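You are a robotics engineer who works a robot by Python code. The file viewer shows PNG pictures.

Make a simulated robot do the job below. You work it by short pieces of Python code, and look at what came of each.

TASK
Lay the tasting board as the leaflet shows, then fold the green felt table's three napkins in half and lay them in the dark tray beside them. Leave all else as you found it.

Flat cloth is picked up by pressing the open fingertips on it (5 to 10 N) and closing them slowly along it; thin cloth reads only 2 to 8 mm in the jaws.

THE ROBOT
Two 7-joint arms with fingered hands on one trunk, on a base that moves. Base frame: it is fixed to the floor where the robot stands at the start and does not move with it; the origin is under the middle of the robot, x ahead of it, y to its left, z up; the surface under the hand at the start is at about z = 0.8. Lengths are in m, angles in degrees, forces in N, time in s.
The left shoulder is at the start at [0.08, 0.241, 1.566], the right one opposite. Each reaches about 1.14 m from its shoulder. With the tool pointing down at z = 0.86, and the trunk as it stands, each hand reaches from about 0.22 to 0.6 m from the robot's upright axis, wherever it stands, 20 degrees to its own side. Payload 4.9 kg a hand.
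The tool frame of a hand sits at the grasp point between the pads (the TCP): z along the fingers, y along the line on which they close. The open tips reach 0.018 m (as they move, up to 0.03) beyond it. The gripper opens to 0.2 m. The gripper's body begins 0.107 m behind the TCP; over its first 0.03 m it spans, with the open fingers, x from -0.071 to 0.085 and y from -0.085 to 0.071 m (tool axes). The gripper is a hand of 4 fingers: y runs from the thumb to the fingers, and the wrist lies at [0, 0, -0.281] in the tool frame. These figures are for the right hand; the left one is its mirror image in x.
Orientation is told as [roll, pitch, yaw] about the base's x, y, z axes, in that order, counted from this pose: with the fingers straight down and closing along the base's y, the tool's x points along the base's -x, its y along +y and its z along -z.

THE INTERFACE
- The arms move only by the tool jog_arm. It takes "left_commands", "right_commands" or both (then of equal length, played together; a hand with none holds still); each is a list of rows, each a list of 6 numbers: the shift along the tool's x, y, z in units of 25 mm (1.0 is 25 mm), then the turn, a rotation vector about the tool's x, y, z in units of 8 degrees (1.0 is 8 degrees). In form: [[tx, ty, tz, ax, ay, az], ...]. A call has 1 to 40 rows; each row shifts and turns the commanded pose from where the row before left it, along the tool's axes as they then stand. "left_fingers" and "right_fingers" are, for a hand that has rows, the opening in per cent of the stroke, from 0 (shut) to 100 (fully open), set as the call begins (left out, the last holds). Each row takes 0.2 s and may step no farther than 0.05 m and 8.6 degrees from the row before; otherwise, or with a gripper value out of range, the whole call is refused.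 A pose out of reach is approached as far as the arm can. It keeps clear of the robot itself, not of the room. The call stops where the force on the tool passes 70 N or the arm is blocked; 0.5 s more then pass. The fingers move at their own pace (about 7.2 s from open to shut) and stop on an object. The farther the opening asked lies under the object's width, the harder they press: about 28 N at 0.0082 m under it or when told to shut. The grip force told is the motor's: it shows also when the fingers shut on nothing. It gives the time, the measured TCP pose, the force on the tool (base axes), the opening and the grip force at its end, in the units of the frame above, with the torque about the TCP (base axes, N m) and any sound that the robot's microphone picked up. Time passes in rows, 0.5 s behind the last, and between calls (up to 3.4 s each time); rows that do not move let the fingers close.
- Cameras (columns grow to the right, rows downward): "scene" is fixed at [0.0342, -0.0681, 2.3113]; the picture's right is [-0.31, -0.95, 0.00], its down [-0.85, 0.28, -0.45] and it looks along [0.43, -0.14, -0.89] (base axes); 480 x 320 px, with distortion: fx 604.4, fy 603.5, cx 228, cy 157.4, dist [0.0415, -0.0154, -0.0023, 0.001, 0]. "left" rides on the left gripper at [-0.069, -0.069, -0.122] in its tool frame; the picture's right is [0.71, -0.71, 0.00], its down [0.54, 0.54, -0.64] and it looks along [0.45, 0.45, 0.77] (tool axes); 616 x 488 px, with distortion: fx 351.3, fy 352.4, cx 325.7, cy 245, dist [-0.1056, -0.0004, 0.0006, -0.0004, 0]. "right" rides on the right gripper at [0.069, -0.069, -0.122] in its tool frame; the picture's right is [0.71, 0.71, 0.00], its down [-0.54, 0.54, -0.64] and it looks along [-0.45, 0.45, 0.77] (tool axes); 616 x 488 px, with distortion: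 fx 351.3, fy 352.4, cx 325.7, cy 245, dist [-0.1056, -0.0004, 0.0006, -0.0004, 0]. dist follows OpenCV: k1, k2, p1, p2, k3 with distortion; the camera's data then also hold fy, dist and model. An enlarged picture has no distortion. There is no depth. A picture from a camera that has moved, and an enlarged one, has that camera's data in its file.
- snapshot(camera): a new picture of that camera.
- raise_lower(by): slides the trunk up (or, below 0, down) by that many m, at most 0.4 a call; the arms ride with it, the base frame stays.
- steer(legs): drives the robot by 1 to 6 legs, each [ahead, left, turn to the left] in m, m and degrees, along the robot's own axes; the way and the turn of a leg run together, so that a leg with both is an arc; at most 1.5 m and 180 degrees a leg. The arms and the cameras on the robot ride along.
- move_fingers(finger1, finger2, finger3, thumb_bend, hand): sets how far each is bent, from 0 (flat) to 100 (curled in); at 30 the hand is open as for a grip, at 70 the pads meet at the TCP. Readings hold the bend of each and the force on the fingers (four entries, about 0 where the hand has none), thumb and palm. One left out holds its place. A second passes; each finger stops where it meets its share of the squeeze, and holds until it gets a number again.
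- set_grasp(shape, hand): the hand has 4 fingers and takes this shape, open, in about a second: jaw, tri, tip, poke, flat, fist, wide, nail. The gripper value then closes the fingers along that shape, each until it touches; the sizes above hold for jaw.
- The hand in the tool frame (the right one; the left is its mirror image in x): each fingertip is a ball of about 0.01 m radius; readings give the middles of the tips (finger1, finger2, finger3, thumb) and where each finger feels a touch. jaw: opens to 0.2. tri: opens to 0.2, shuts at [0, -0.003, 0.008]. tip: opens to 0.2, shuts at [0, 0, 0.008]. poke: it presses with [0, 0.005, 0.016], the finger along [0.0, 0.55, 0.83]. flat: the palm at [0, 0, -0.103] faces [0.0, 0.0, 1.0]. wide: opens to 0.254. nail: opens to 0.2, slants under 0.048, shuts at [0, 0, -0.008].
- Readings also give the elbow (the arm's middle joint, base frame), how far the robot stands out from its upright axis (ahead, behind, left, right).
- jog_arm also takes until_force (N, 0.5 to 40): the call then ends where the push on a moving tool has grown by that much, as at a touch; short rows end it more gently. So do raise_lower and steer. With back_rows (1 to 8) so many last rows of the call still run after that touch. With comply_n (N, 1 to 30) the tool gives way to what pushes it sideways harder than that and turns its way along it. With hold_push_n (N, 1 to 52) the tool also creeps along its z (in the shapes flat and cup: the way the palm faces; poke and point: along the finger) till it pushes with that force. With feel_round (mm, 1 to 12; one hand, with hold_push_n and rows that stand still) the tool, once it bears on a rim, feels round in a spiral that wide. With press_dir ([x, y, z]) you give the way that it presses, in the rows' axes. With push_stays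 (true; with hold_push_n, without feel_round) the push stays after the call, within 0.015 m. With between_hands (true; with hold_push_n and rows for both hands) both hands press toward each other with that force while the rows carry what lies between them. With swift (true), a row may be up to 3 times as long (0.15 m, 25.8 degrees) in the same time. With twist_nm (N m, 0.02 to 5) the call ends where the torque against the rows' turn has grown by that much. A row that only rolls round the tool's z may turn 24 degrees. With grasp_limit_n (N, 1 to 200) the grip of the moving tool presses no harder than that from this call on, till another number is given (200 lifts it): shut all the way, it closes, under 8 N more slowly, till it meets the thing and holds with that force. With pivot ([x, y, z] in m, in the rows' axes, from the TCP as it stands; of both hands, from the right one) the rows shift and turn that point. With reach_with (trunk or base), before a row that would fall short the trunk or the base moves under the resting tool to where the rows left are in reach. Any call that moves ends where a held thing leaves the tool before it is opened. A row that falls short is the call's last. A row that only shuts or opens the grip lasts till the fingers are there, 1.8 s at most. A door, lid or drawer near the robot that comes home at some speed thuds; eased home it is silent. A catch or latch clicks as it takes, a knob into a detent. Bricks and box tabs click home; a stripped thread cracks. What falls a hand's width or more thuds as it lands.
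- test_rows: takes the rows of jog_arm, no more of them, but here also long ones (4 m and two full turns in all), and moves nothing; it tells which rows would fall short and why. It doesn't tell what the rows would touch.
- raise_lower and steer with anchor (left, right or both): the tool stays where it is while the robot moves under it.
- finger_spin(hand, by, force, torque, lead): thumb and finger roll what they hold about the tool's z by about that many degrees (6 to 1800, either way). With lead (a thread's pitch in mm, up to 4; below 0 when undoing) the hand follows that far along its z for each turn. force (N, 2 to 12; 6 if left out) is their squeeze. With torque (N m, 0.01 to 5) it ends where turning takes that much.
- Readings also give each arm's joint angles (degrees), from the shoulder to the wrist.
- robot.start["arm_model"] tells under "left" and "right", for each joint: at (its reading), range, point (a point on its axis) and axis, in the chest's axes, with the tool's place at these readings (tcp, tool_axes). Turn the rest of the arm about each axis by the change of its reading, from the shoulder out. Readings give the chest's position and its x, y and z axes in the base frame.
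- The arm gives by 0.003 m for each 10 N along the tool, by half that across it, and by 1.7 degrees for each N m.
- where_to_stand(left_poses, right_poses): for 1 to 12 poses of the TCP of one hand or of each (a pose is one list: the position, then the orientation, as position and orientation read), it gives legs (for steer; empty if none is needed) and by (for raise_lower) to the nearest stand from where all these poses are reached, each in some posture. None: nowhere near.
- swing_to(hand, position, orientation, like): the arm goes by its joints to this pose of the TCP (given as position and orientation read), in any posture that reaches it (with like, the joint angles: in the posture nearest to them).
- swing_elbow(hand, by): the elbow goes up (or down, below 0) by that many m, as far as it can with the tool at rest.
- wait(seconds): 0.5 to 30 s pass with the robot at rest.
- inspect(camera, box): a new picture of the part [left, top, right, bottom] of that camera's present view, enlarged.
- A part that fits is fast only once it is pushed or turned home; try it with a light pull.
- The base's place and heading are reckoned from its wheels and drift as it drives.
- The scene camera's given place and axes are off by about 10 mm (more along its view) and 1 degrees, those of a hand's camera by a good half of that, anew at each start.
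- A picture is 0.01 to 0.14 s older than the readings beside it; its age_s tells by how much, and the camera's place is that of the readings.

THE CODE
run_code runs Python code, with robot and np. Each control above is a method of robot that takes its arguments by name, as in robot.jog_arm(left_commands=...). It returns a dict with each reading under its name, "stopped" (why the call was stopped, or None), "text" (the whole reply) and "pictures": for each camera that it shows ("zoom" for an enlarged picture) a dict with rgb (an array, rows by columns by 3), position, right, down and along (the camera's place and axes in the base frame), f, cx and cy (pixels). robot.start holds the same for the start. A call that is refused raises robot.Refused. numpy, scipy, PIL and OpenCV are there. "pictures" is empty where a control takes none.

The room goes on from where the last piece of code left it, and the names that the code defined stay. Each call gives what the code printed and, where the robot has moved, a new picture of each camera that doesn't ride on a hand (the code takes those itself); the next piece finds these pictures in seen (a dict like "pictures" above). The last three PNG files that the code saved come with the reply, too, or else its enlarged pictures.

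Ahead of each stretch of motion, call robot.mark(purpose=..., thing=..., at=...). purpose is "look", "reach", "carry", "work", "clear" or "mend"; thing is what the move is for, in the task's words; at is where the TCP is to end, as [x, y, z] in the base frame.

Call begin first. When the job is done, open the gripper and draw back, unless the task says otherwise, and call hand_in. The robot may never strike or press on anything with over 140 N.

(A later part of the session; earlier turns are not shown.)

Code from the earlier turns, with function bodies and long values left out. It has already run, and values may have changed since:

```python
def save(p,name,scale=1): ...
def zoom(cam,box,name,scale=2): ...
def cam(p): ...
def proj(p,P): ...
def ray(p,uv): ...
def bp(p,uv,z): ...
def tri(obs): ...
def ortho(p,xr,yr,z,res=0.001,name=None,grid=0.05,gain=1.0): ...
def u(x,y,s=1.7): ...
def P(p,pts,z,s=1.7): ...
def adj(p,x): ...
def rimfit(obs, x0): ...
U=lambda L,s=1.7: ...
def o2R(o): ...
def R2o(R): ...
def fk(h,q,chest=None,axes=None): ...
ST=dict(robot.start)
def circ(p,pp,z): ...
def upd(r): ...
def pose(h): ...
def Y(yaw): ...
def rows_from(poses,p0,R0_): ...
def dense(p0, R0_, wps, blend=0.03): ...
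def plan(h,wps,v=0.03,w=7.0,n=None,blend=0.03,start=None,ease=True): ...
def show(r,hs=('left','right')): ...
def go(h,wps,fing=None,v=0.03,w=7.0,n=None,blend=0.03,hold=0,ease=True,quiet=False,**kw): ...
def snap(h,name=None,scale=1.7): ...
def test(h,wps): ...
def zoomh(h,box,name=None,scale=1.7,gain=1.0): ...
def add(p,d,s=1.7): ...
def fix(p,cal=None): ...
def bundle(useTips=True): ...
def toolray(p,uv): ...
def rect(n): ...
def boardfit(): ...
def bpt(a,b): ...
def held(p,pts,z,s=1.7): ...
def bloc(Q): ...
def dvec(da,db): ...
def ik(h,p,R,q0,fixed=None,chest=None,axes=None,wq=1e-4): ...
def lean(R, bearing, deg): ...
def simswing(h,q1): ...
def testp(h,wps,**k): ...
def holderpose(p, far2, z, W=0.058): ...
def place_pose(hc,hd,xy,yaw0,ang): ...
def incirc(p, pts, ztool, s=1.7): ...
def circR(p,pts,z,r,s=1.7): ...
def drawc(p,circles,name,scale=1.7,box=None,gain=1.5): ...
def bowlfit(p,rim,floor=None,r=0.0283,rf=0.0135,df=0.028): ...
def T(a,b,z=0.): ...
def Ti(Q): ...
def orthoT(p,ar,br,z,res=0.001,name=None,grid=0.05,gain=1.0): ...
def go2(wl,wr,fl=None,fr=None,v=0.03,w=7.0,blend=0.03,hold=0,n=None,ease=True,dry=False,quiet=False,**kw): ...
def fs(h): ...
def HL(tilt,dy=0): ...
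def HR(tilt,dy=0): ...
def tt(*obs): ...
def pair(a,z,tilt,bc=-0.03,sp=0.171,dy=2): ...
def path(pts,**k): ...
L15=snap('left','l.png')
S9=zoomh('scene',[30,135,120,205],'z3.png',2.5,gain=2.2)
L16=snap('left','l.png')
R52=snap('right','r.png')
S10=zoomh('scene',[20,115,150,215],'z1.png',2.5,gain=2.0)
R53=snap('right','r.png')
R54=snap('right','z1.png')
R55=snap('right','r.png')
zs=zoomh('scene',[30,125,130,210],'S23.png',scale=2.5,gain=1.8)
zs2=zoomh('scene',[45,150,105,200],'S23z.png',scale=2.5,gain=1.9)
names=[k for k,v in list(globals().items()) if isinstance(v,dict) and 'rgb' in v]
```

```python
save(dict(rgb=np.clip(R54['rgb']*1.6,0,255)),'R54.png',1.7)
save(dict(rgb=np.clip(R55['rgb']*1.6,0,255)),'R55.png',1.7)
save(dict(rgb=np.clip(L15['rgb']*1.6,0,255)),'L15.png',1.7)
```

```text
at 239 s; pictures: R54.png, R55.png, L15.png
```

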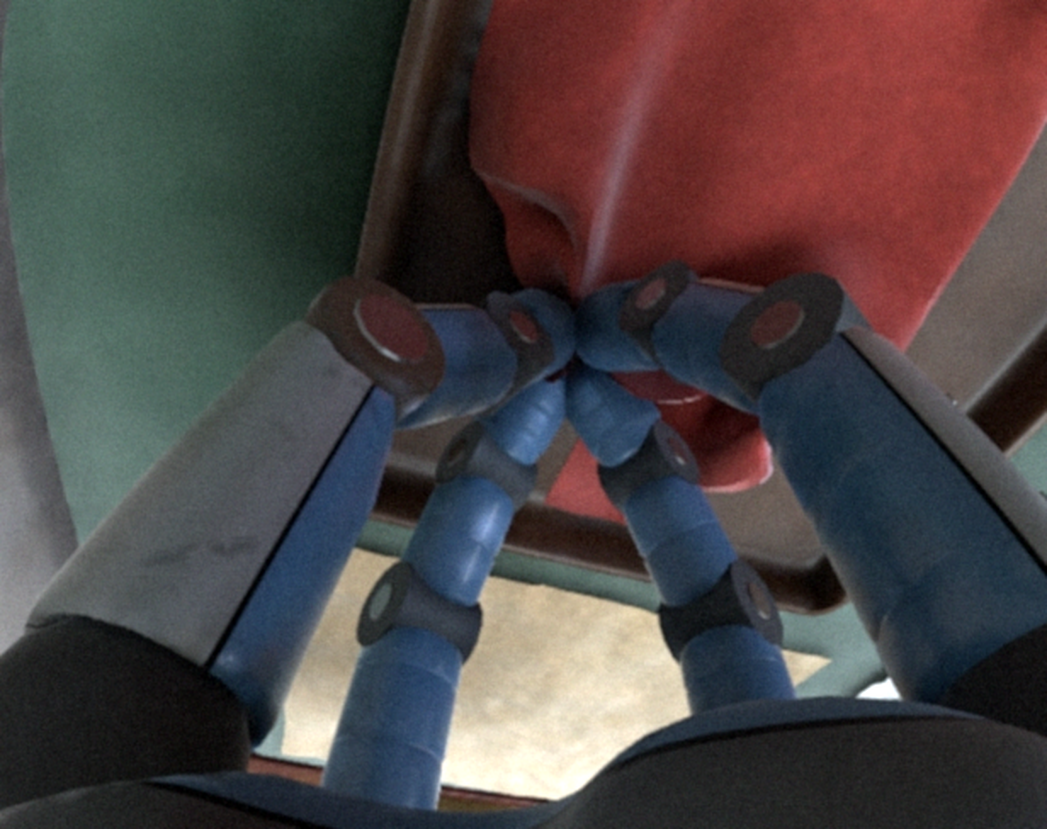

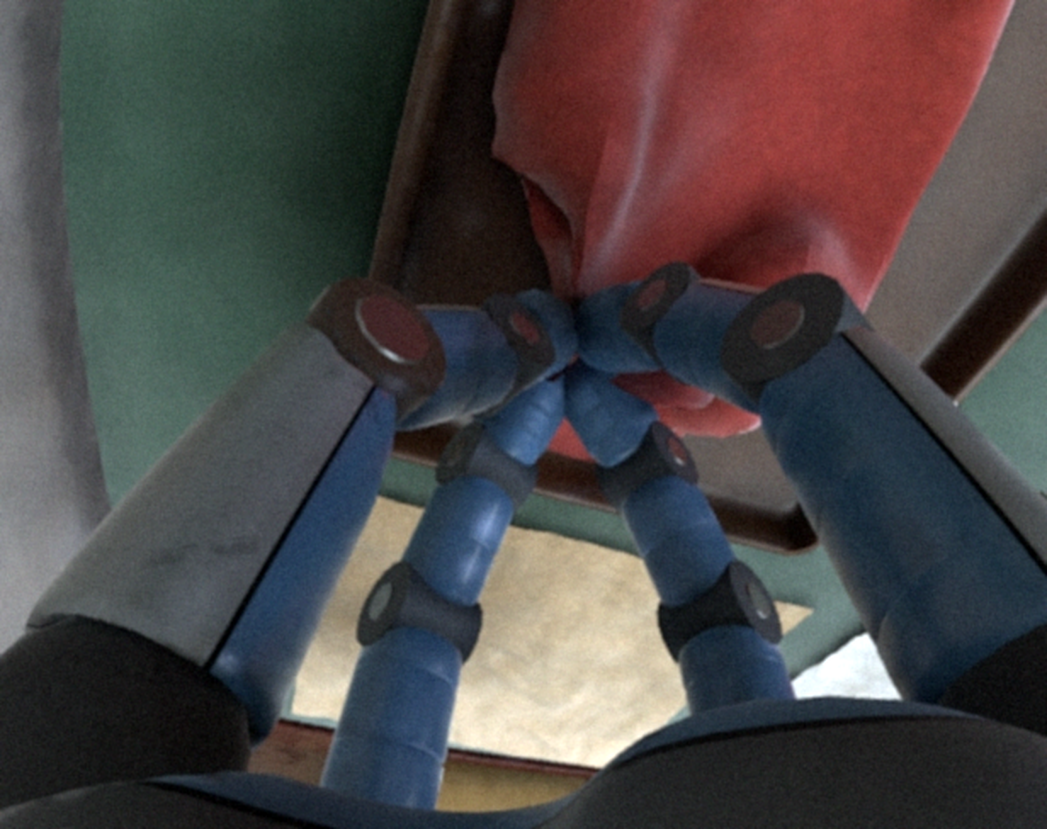

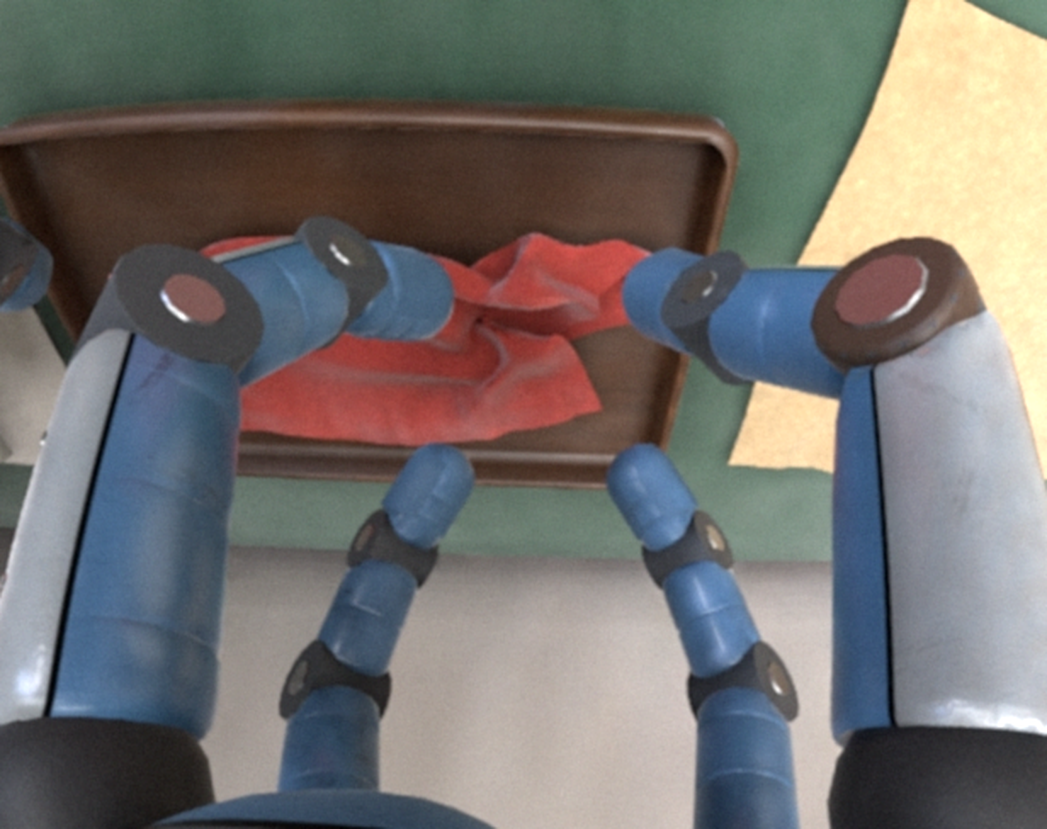

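```python
robot.mark(purpose="mend",thing="red napkin",at=[float(x) for x in T(0.84,-0.025,0.875)])
wps=[(T(0.84,-0.022,0.878),Y(-188))]
print(testp('left',wps,v=0.02,w=6))
r=go('left',wps,fing=19,v=0.02,w=6)
pl=snap('left'); L24=pl
save(dict(rgb=np.clip(pl['rgb']*1.5,0,255)),'L24.png',1.7)
L24z=zoomh('left',[200,80,460,300],'L24z.png',scale=1.7,gain=1.7)
```

```text
every row is in reach
t 241.1 stopped None chest z 1.5379
left [0.8305, 0.1265, 0.8787] [0.3, 0.1, 171.8] F [0.6, 1.0, 0.6] w 0.0374 g 0.0 elbow [0.438, 0.25, 1.247]
   q [-30.5, 44.3, 5.2, 39.8, -3.4, -83.6, -81.3] ff [0.0, 0.0, 0.0, 0.0, 0.0, 0.0] tips [[-0.0282, 0.0002, 0.0077], [-0.0003, 0.0278, 0.0088], [0.0286, 0.0, 0.0082], [-0.0001, -0.0277, 0.0078]]
  + left joints allow a turn about the tool's z of [100.0, -270.0]
at 241 s; pictures: scene, L24.png, L24z.png
```

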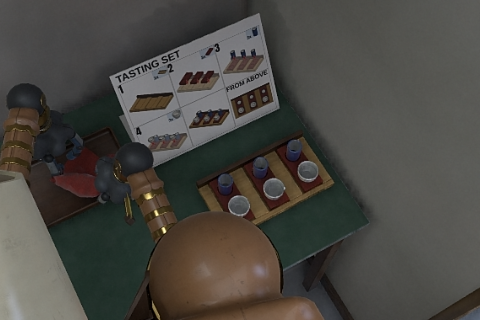

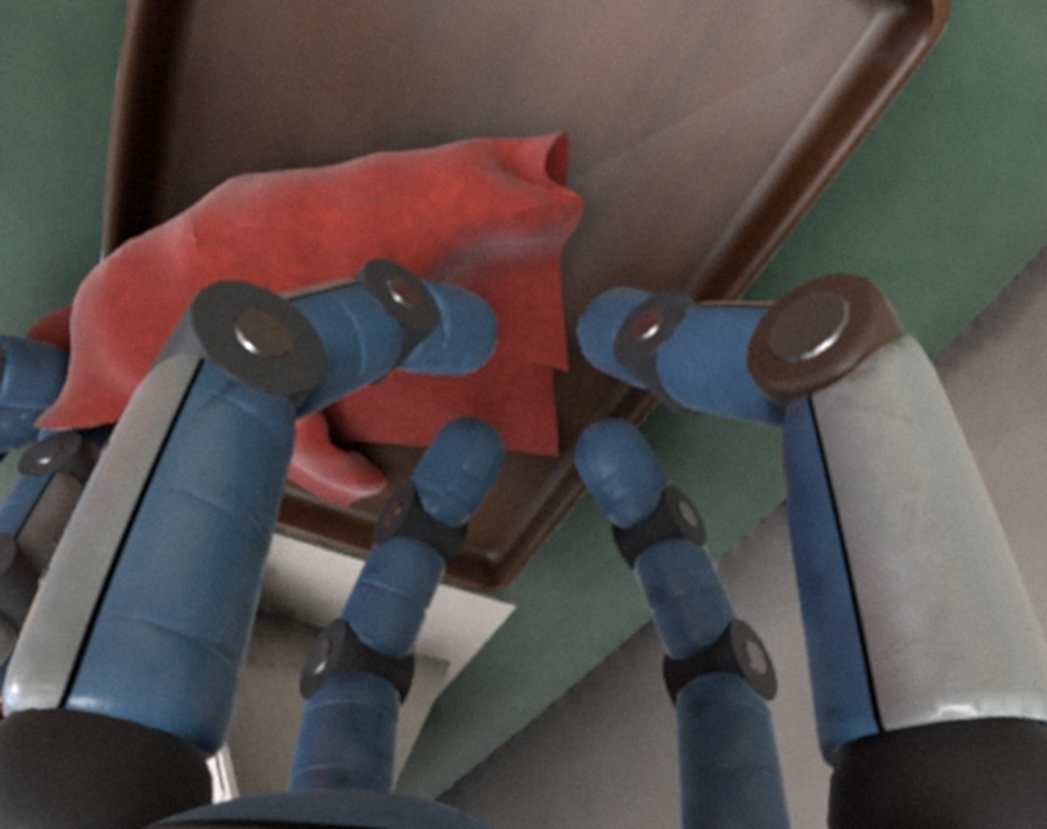

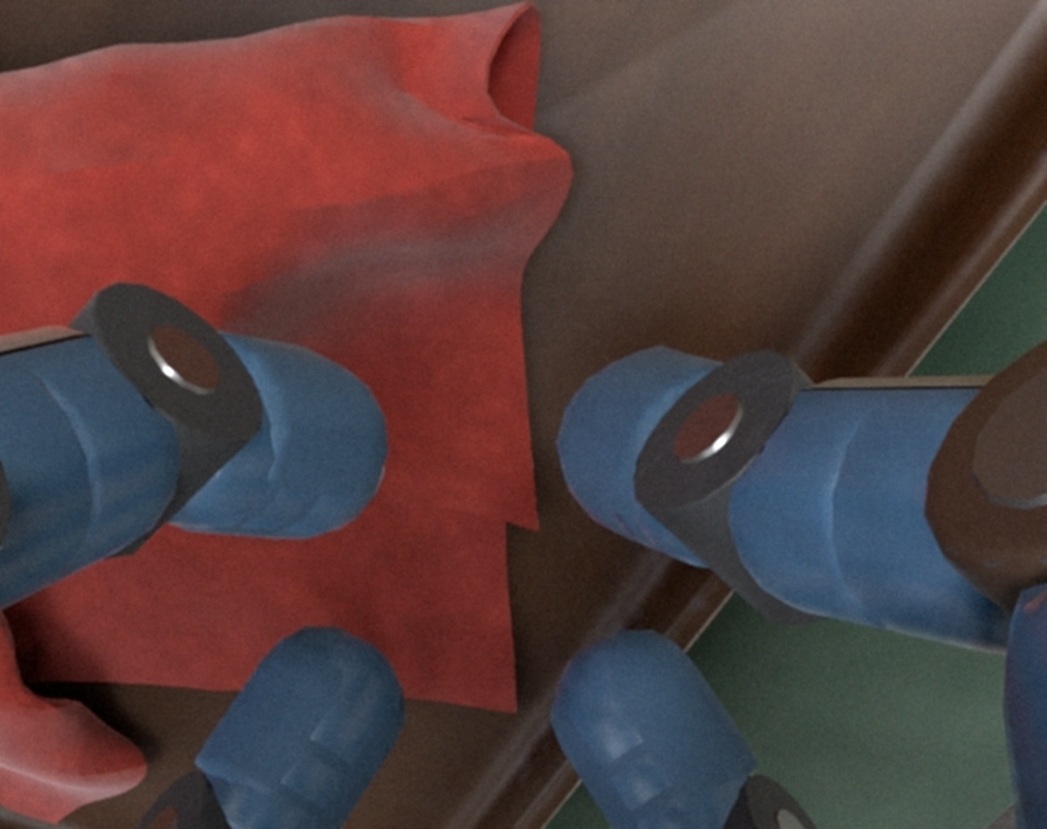

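```python
print(tt((zs2,(520,97),2.5),(L24z,(538,529),1.7)))
print(tt((zs,(624,185),2.5),(L24z,(516,711),1.7)))
print(Ti(P(fix(L24z),[(538,529),(522,290),(507,525),(516,711),(400,505),(540,10)],0.809)))
print(Ti(P(fix(zs2),[(520,97),(380,300),(560,135),(680,245),(805,382)],0.809,s=2.5)))
o=orthoT(L24,(0.76,0.90),(-0.11,0.05),0.809,res=0.0002,name='O24.png',grid=0.01,gain=1.5)
```

```text
(array([ 0.8639, -0.0454,  0.8127]), np.float64(0.0009))
(array([ 0.8823, -0.0896,  0.8092]), np.float64(0.0009))
[[ 0.8642 -0.0472  0.809 ]
 [ 0.8404 -0.0074  0.809 ]
 [ 0.8588 -0.0489  0.809 ]
 [ 0.8815 -0.0893  0.809 ]
 [ 0.8398 -0.0536  0.809 ]
 [ 0.8236  0.0302  0.809 ]]
[[ 0.867  -0.0455  0.809 ]
 [ 0.8422 -0.0099  0.809 ]
 [ 0.8568 -0.0489  0.809 ]
 [ 0.8274 -0.0592  0.809 ]
 [ 0.7932 -0.0682  0.809 ]]
at 241 s; pictures: O24.png
```

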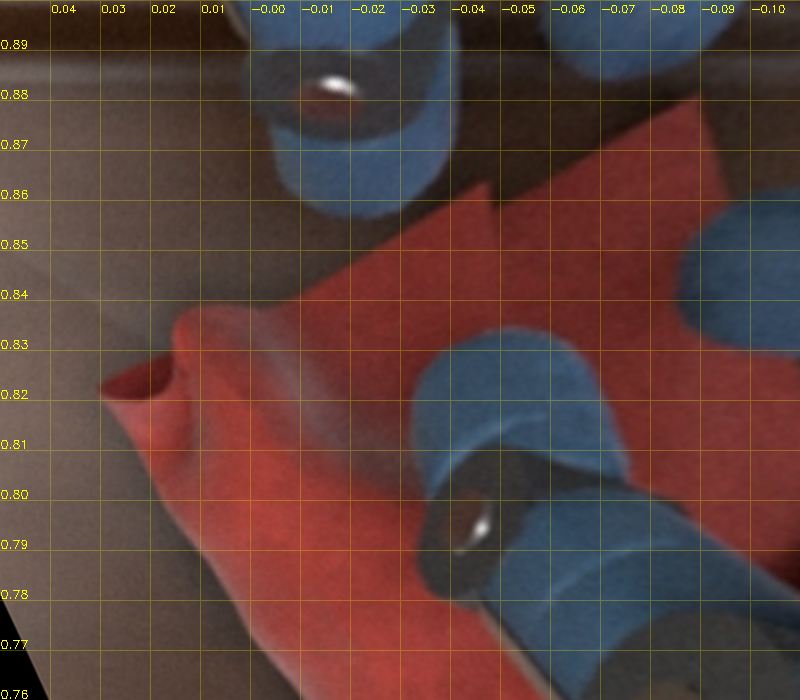

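```python
robot.mark(purpose="mend",thing="red napkin",at=[float(x) for x in T(0.827,-0.028,0.829)])
r=go('left',[(T(0.828,-0.028,0.85),Y(-189)),(T(0.8275,-0.028,0.832),Y(-189))],v=0.015,blend=0.01,quiet=True)
r=go('left',[],hold=4,hold_push_n=6)
print(Ti(pose('left')[0]))
L25=snap('left'); save(dict(rgb=np.clip(L25['rgb']*1.6,0,255)),'L25.png',1.7)
```

```text
t 244.9 stopped None chest z 1.5379
left [0.8199, 0.1191, 0.8246] [-0.2, 0.0, 170.9] F [-0.1, 0.9, 6.2] w 0.0378 g 0.0 elbow [0.454, 0.242, 1.27]
   q [-30.6, 48.1, 4.3, 24.8, -3.6, -72.6, -80.6] ff [0.0, 0.0, 0.1, 0.0, 0.0, 0.1] tips [[-0.0282, 0.0002, 0.0077], [-0.0003, 0.0278, 0.0088], [0.0273, -0.0001, 0.008], [-0.0001, -0.0277, 0.0078]]
  + left_mean force [0.88, 0.37, 2.16]
  + right_mean force [-0.44, 0.31, -1.59]
  + left joints allow a turn about the tool's z of [90.0, -260.0]
[[ 0.828  -0.028   0.8246]]
at 245 s; pictures: scene, L25.png
```

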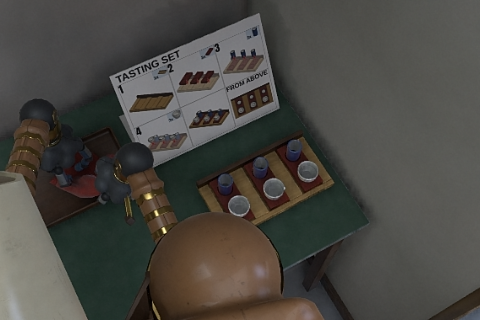

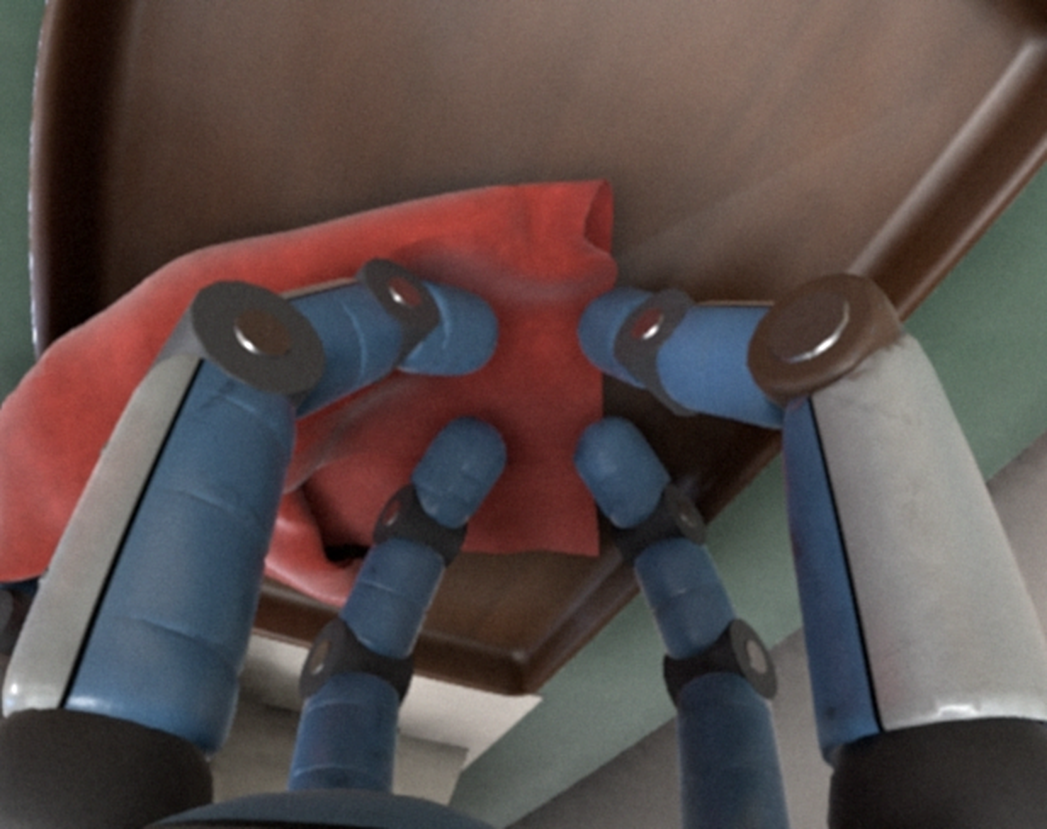

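```python
L25z=zoomh('left',[215,150,415,340],'L25z.png',scale=1.7,gain=2.4)
o=orthoT(L25,(0.76,0.90),(-0.11,0.05),0.807,res=0.0002,name='O25.png',grid=0.01,gain=2.0)
p,R=pose('left'); print(Ti(p+np.array(ST['left_fingertips'])@R.T))
```

```text
[[ 0.8014 -0.0188  0.8169]
 [ 0.8186 -0.0541  0.8157]
 [ 0.8538 -0.0369  0.8166]
 [ 0.8371 -0.0018  0.8169]]
at 245 s; pictures: L25z.png, O25.png
```

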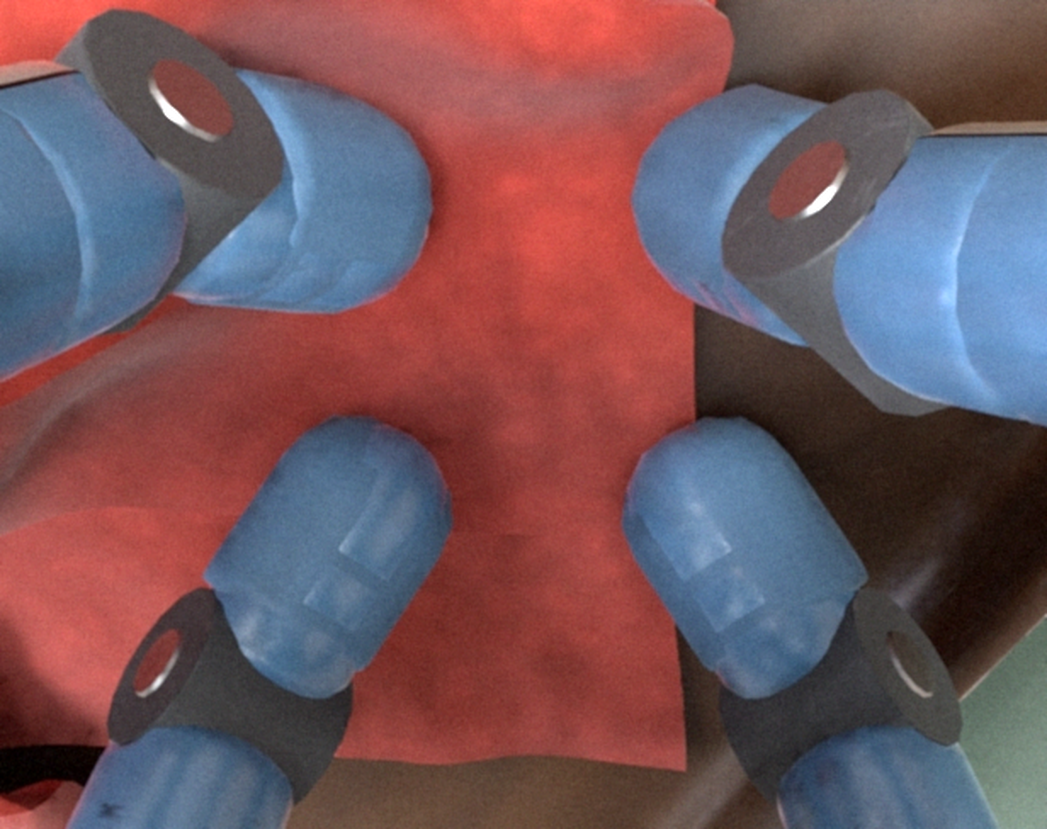

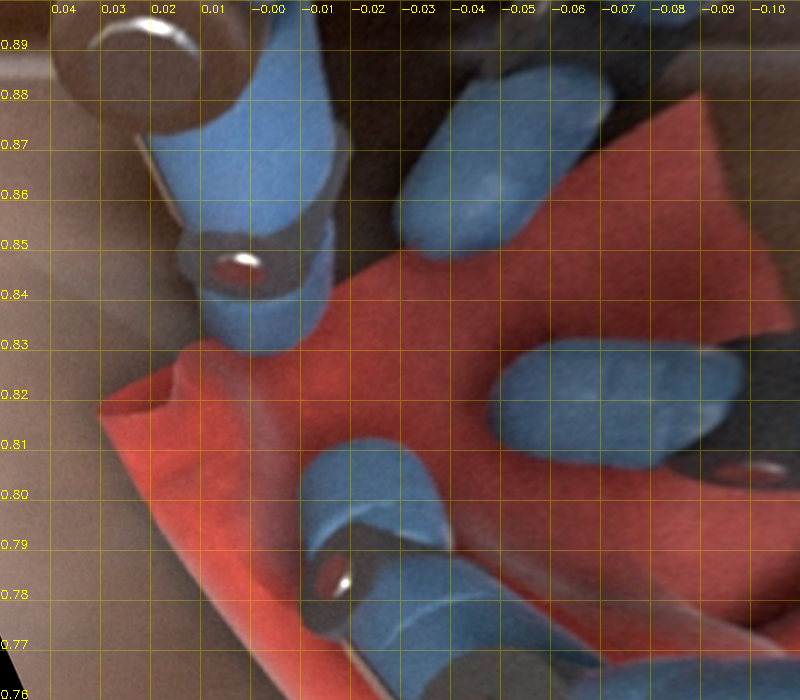

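```python
r=go('left',[(T(0.828,-0.028,0.832),Y(-189)),(T(0.8205,-0.029,0.832),Y(-189)),(T(0.8205,-0.029,0.828),Y(-189))],n=4,blend=0.002,ease=False,quiet=True)
r=go('left',[],hold=3,hold_push_n=6,quiet=True)
L26z=zoomh('left',[215,150,415,340],'L26z.png',scale=1.7,gain=2.4)
p,R=pose('left'); print(Ti(p+np.array(ST['left_fingertips'])@R.T), ST['left_ft_force'])
```

```text
[[ 0.7934 -0.0191  0.8173]
 [ 0.8107 -0.0561  0.817 ]
 [ 0.8469 -0.0383  0.8175]
 [ 0.8296 -0.0028  0.8174]] [0.3, 0.1, 6.2]
at 247 s; pictures: scene, L26z.png
```

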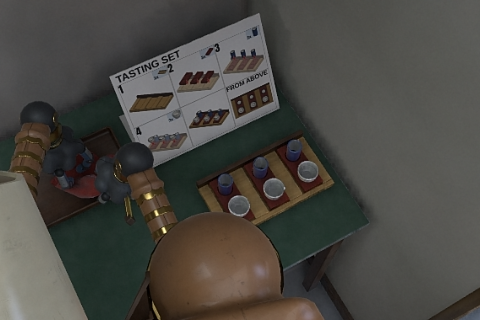

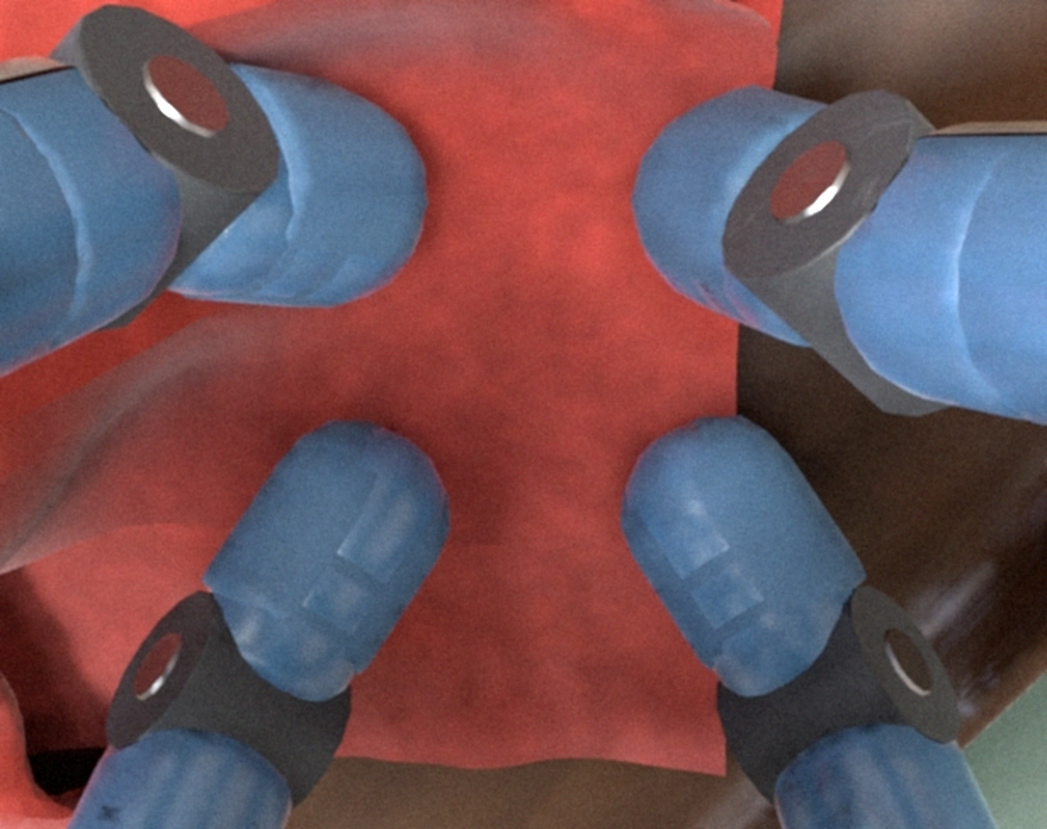

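```python
r=go('left',[],hold=10,fing=0,hold_push_n=6)
L27=snap('left'); save(dict(rgb=np.clip(L27['rgb']*1.7,0,255)),'L27.png',1.7)
rows=[[0,0,-d/25,0,0,0] for d in (2,4,6,8,10,10,6)]
r=upd(robot.jog_arm(left_commands=rows)); show(r,('left',))
L28=snap('left'); save(dict(rgb=np.clip(L28['rgb']*1.7,0,255)),'L28.png',1.7)
R28=snap('right'); save(dict(rgb=np.clip(R28['rgb']*1.9,0,255)),'R28.png',1.7)
```

```text
t 251.3 stopped None chest z 1.5378
left [0.812, 0.1174, 0.8278] [-0.1, 0.1, 171.1] F [-0.2, -0.3, 5.5] w 0.0025 g 27.6 elbow [0.437, 0.245, 1.248]
   q [-31.2, 44.6, 4.4, 31.9, -3.3, -76.1, -80.2] ff [0.0, 0.1, 0.0, 0.1, 0.0, 0.0] tips [[-0.0059, -0.0005, 0.0113], [0.0014, 0.0089, 0.0102], [0.0086, -0.0011, 0.0069], [0.0006, -0.0123, 0.0067]]
  + left_mean force [-0.02, 0.02, 5.79]
  + right_mean force [-0.54, -0.44, -2.45]
  + left joints allow a turn about the tool's z of [100.0, -260.0]
t 252.7 stopped stopped in row 5 (left hand): the held thing left the tool; the commanded pose is now the measured one chest z 1.5379
left [0.8111, 0.1178, 0.848] [0.0, 0.1, 171.1] F [0.8, -1.0, 0.0] w 0.0 g 2.8 elbow [0.426, 0.248, 1.235]
   q [-31.4, 42.3, 4.3, 39.0, -3.0, -81.0, -80.4] ff [0.0, 0.0, 0.1, 0.0, 0.0, 0.0] tips [[-0.0104, 0.0002, 0.0117], [0.0001, 0.0122, 0.0115], [0.01, -0.0002, 0.0107], [-0.0003, -0.0126, 0.0098]]
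  + left joints allow a turn about the tool's z of [100.0, -260.0]
  + stopped in row 5 (left hand) the held thing left the tool; the commanded pose is now the measured one
at 253 s; pictures: scene, L27.png, L28.png, R28.png
```

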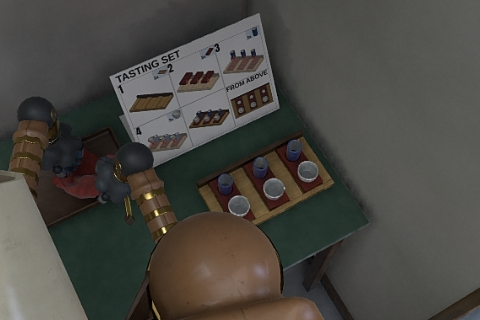

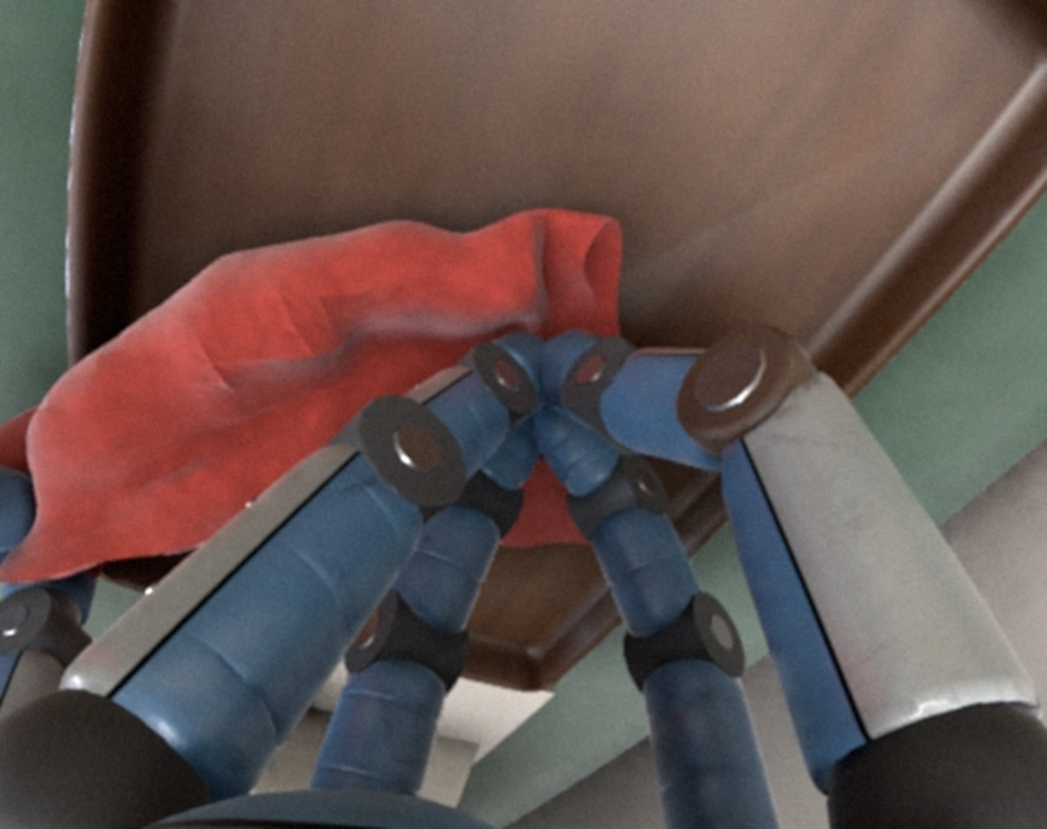

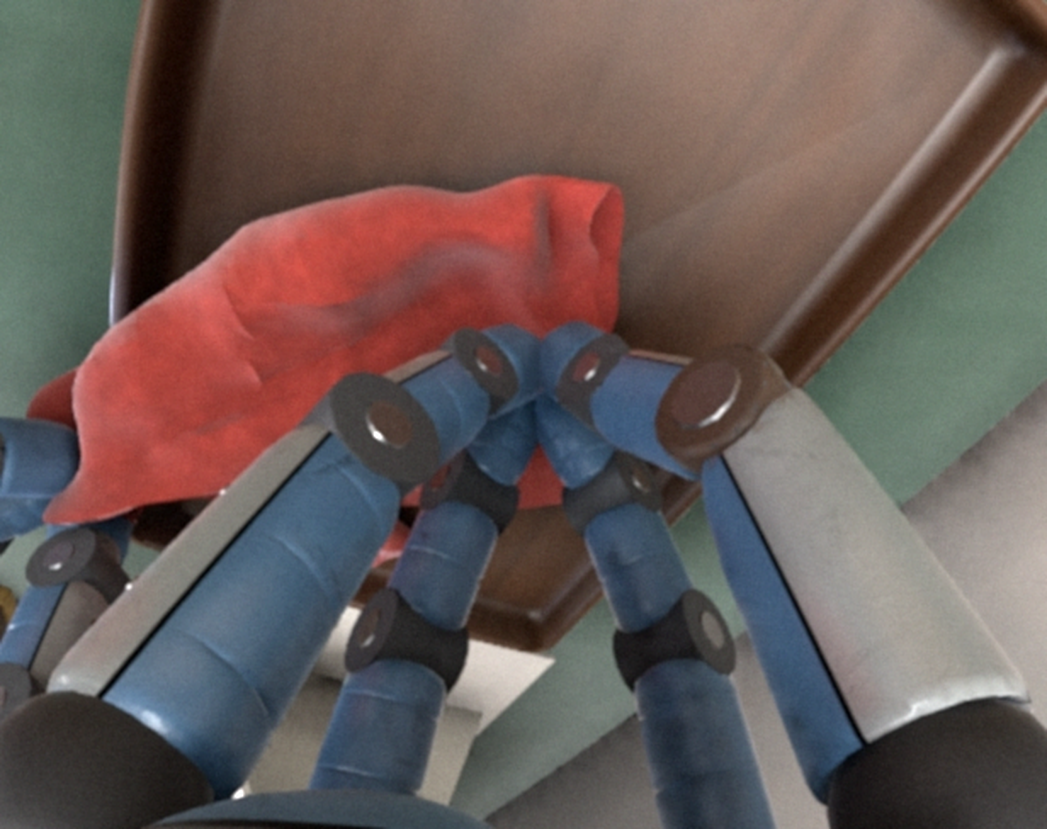

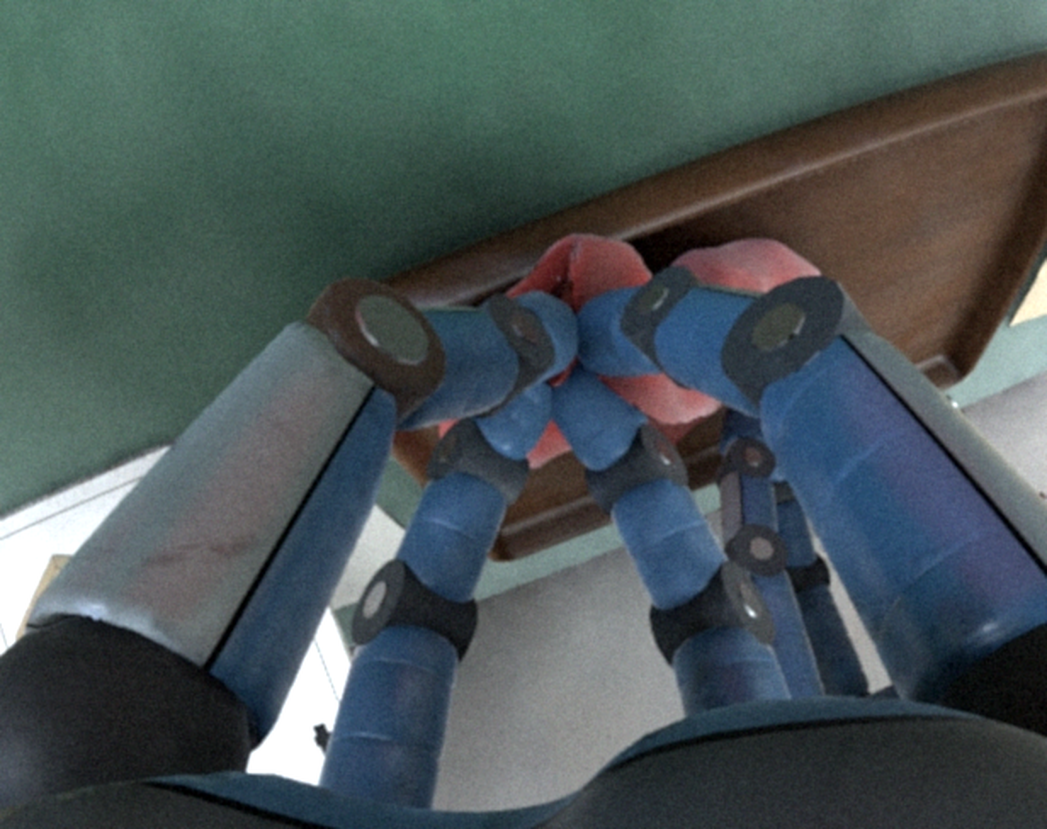

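```python
r=go('left',[(T(0.82,-0.029,0.858),Y(-189))],n=2,hold=7,fing=30,ease=False)
L29=snap('left'); save(dict(rgb=np.clip(L29['rgb']*1.7,0,255)),'L29.png',1.7)
L29z=zoomh('left',[215,110,415,330],'L29z.png',scale=1.7,gain=2.2)
o=orthoT(L29,(0.76,0.90),(-0.11,0.05),0.809,res=0.0002,name='O29.png',grid=0.01,gain=2.0)
```

```text
t 255.2 stopped None chest z 1.5379
left [0.8123, 0.1163, 0.8578] [0.0, 0.1, 171.1] F [0.5, 1.0, 0.0] w 0.0588 g 0.1 elbow [0.425, 0.248, 1.234]
   q [-31.5, 42.1, 4.2, 40.8, -2.9, -82.6, -80.3] ff [0.0, 0.0, 0.0, 0.1, 0.0, 0.0] tips [[-0.04, -0.0001, 0.0074], [-0.0002, 0.0399, 0.009], [0.0402, -0.0008, 0.0081], [0.0, -0.0409, 0.0081]]
  + left_mean force [0.4, 0.68, -0.27]
  + right_mean force [-1.05, -0.85, -2.18]
  + left joints allow a turn about the tool's z of [100.0, -260.0]
at 255 s; pictures: scene, L29.png, L29z.png, O29.png
```

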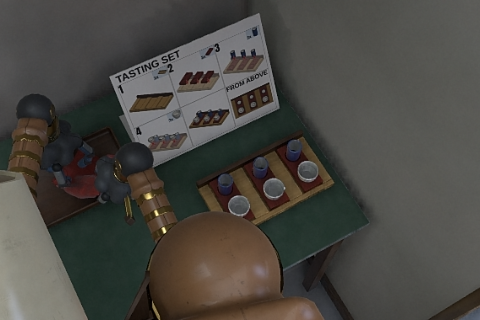

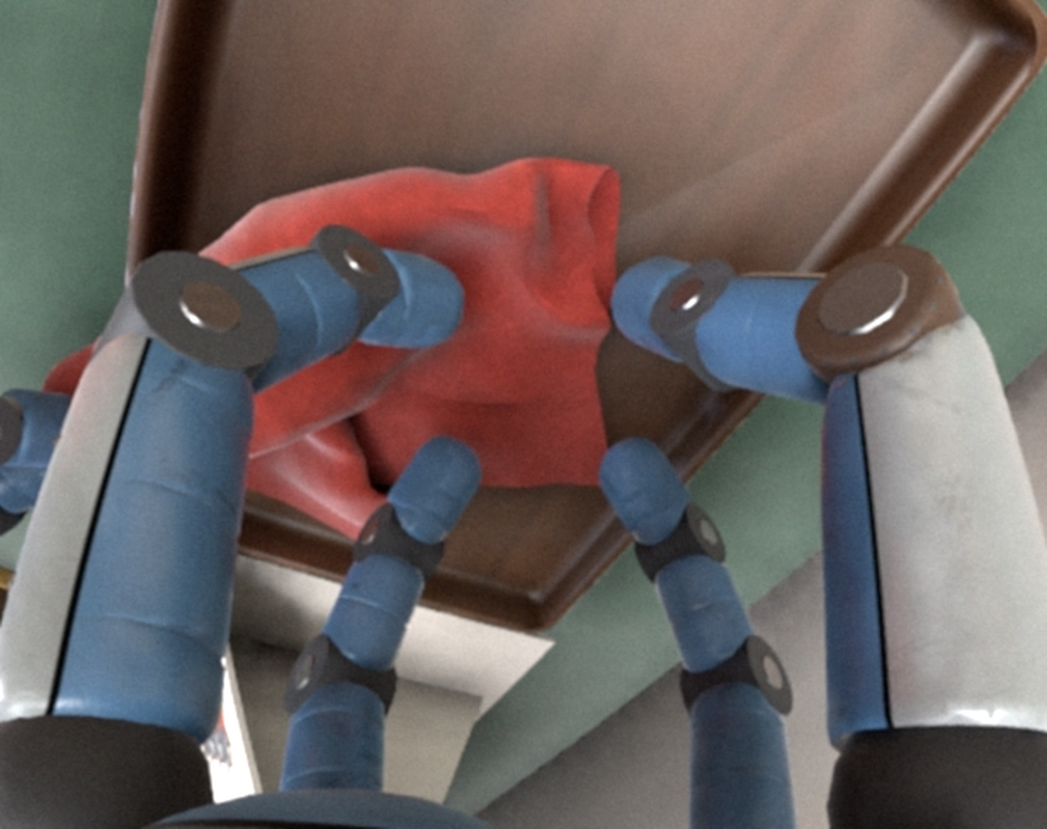

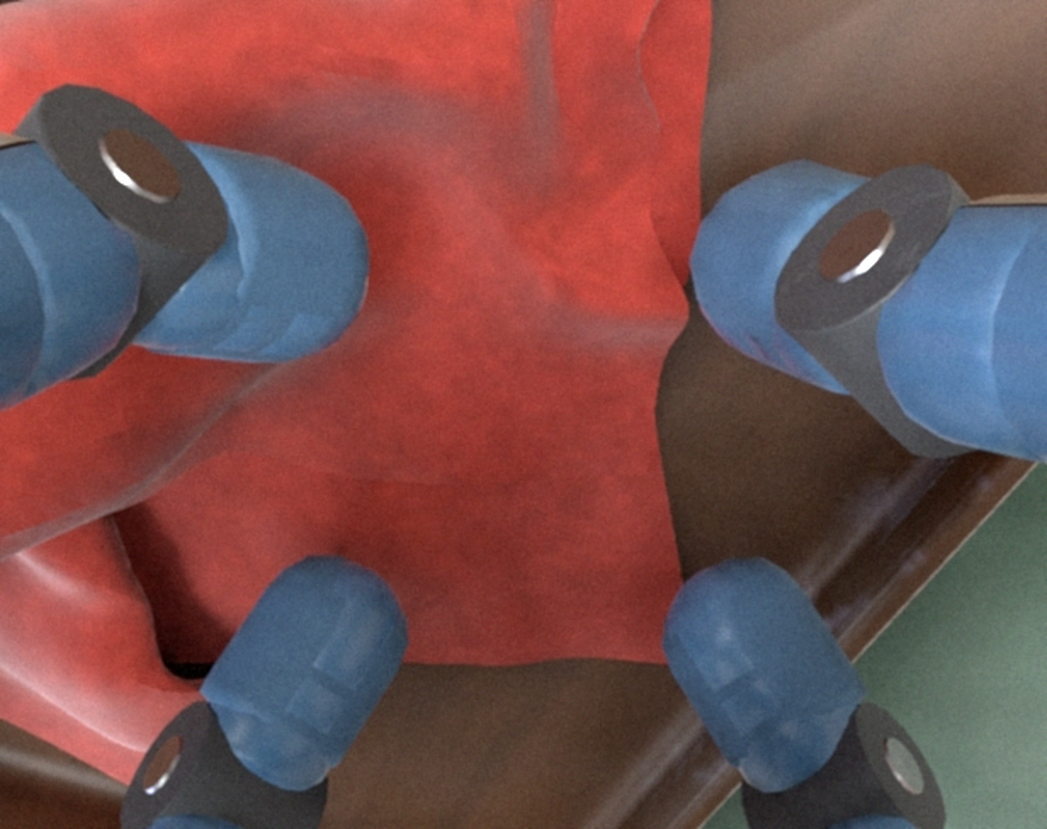

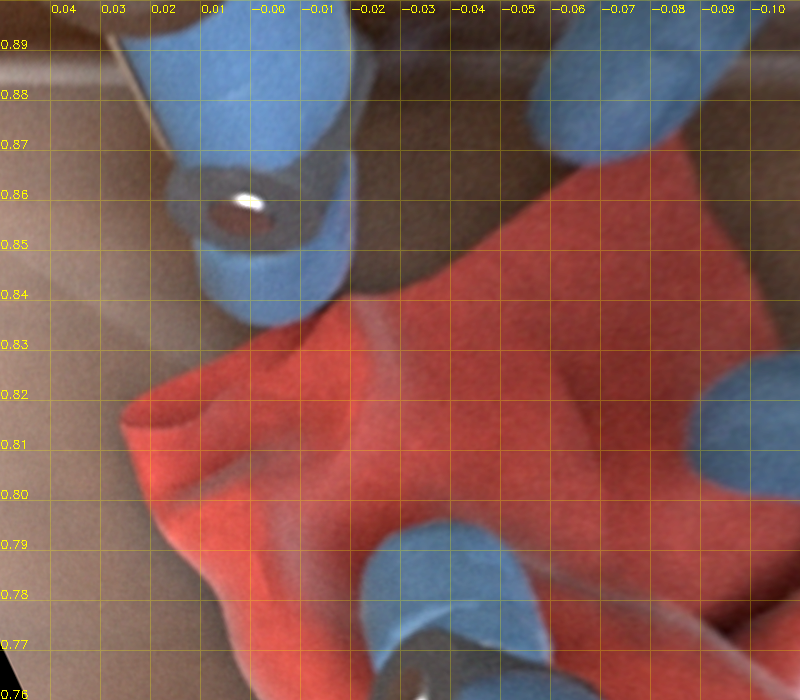

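```python
r=go('left',[(T(0.8065,-0.0325,0.85),Y(-190)),(T(0.8065,-0.0325,0.829),Y(-190))],fing=28,v=0.012,blend=0.01,quiet=True)
r=go('left',[],hold=3,hold_push_n=8,quiet=True)
L30=snap('left'); save(dict(rgb=np.clip(L30['rgb']*1.7,0,255)),'L30.png',1.7)
L30z=zoomh('left',[205,130,425,350],'L30z.png',scale=1.7,gain=2.4)
p,R=pose('left'); print(r['stopped'],Ti(p+np.array(ST['left_fingertips'])@R.T), ST['left_ft_force'], ST['right_ft_force'])
```

```text
None [[ 0.7728 -0.0203  0.8166]
 [ 0.7946 -0.067   0.8167]
 [ 0.8432 -0.0462  0.8174]
 [ 0.8208  0.002   0.8166]] [-0.1, 0.1, 9.1] [-1.1, -0.8, -2.4]
at 257 s; pictures: scene, L30.png, L30z.png
```

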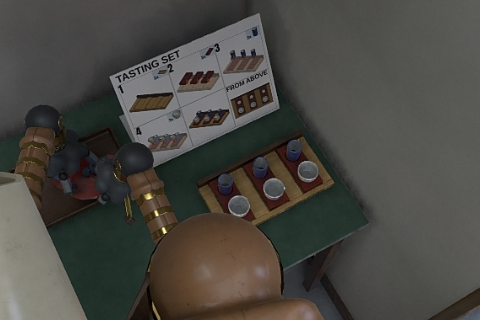

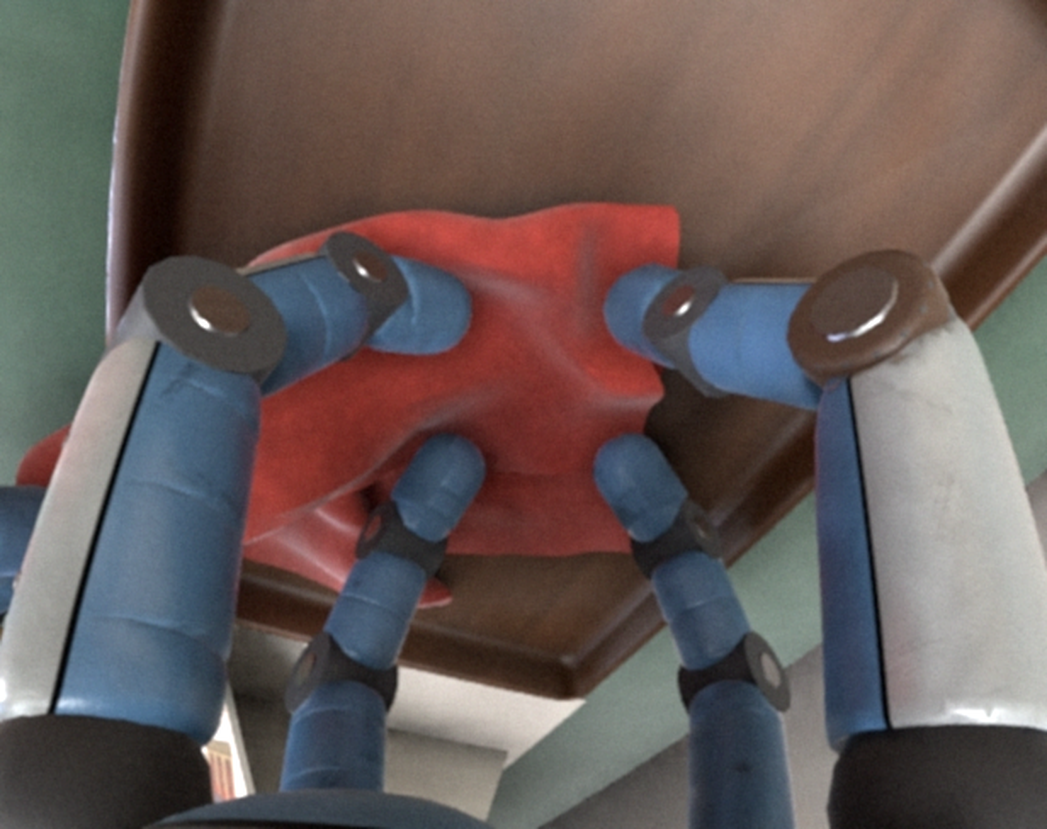

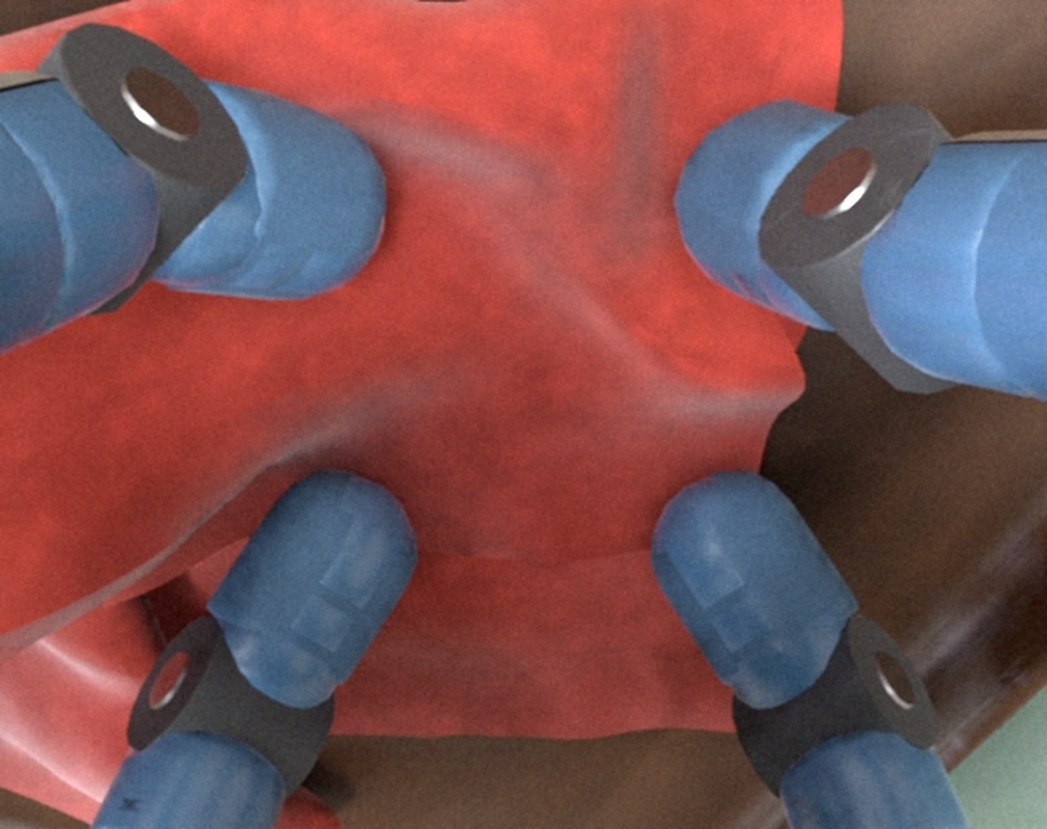

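```python
r=go('left',[],hold=13,fing=0,hold_push_n=8)
L31=snap('left'); save(dict(rgb=np.clip(L31['rgb']*1.7,0,255)),'L31.png',1.7)
rows=[[0,0,-d/25,0,0,0] for d in (2,3,5,7,9,10,10,6)]
r=upd(robot.jog_arm(left_commands=rows)); show(r,('left',))
L32=snap('left'); save(dict(rgb=np.clip(L32['rgb']*1.7,0,255)),'L32.png',1.7)
R32=snap('right'); save(dict(rgb=np.clip(R32['rgb']*1.9,0,255)),'R32.png',1.7)
```

```text
t 262.1 stopped None chest z 1.5379
left [0.8013, 0.1104, 0.8252] [-0.1, 0.0, 170.2] F [1.1, -0.3, 7.3] w 0.0092 g 27.7 elbow [0.426, 0.244, 1.237]
   q [-31.8, 42.6, 3.7, 35.2, -2.7, -77.5, -80.3] ff [0.0, 0.0, 0.0, 0.1, 0.1, 0.0] tips [[-0.011, 0.0033, 0.008], [0.0003, 0.0175, 0.0048], [0.0135, 0.0011, 0.0076], [-0.0001, -0.0104, 0.0071]]
  + left_mean force [1.32, 0.27, 7.68]
  + right_mean force [-0.4, -0.17, -2.63]
  + left joints allow a turn about the tool's z of [100.0, -260.0]
t 264.1 stopped None chest z 1.5379
left [0.7998, 0.1109, 0.8736] [-0.1, 0.0, 170.1] F [0.5, 0.7, -2.1] w 0.0091 g 28.3 elbow [0.409, 0.249, 1.218]
   q [-32.1, 39.3, 3.4, 48.0, -2.3, -87.1, -80.4] ff [0.1, 0.1, 0.0, 0.0, 0.1, 0.0] tips [[-0.011, 0.0033, 0.008], [-0.0005, 0.0161, 0.0043], [0.0127, 0.0019, 0.0067], [-0.0001, -0.0104, 0.0071]]
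  + left joints allow a turn about the tool's z of [100.0, -270.0]
at 264 s; pictures: scene, L31.png, L32.png, R32.png
```

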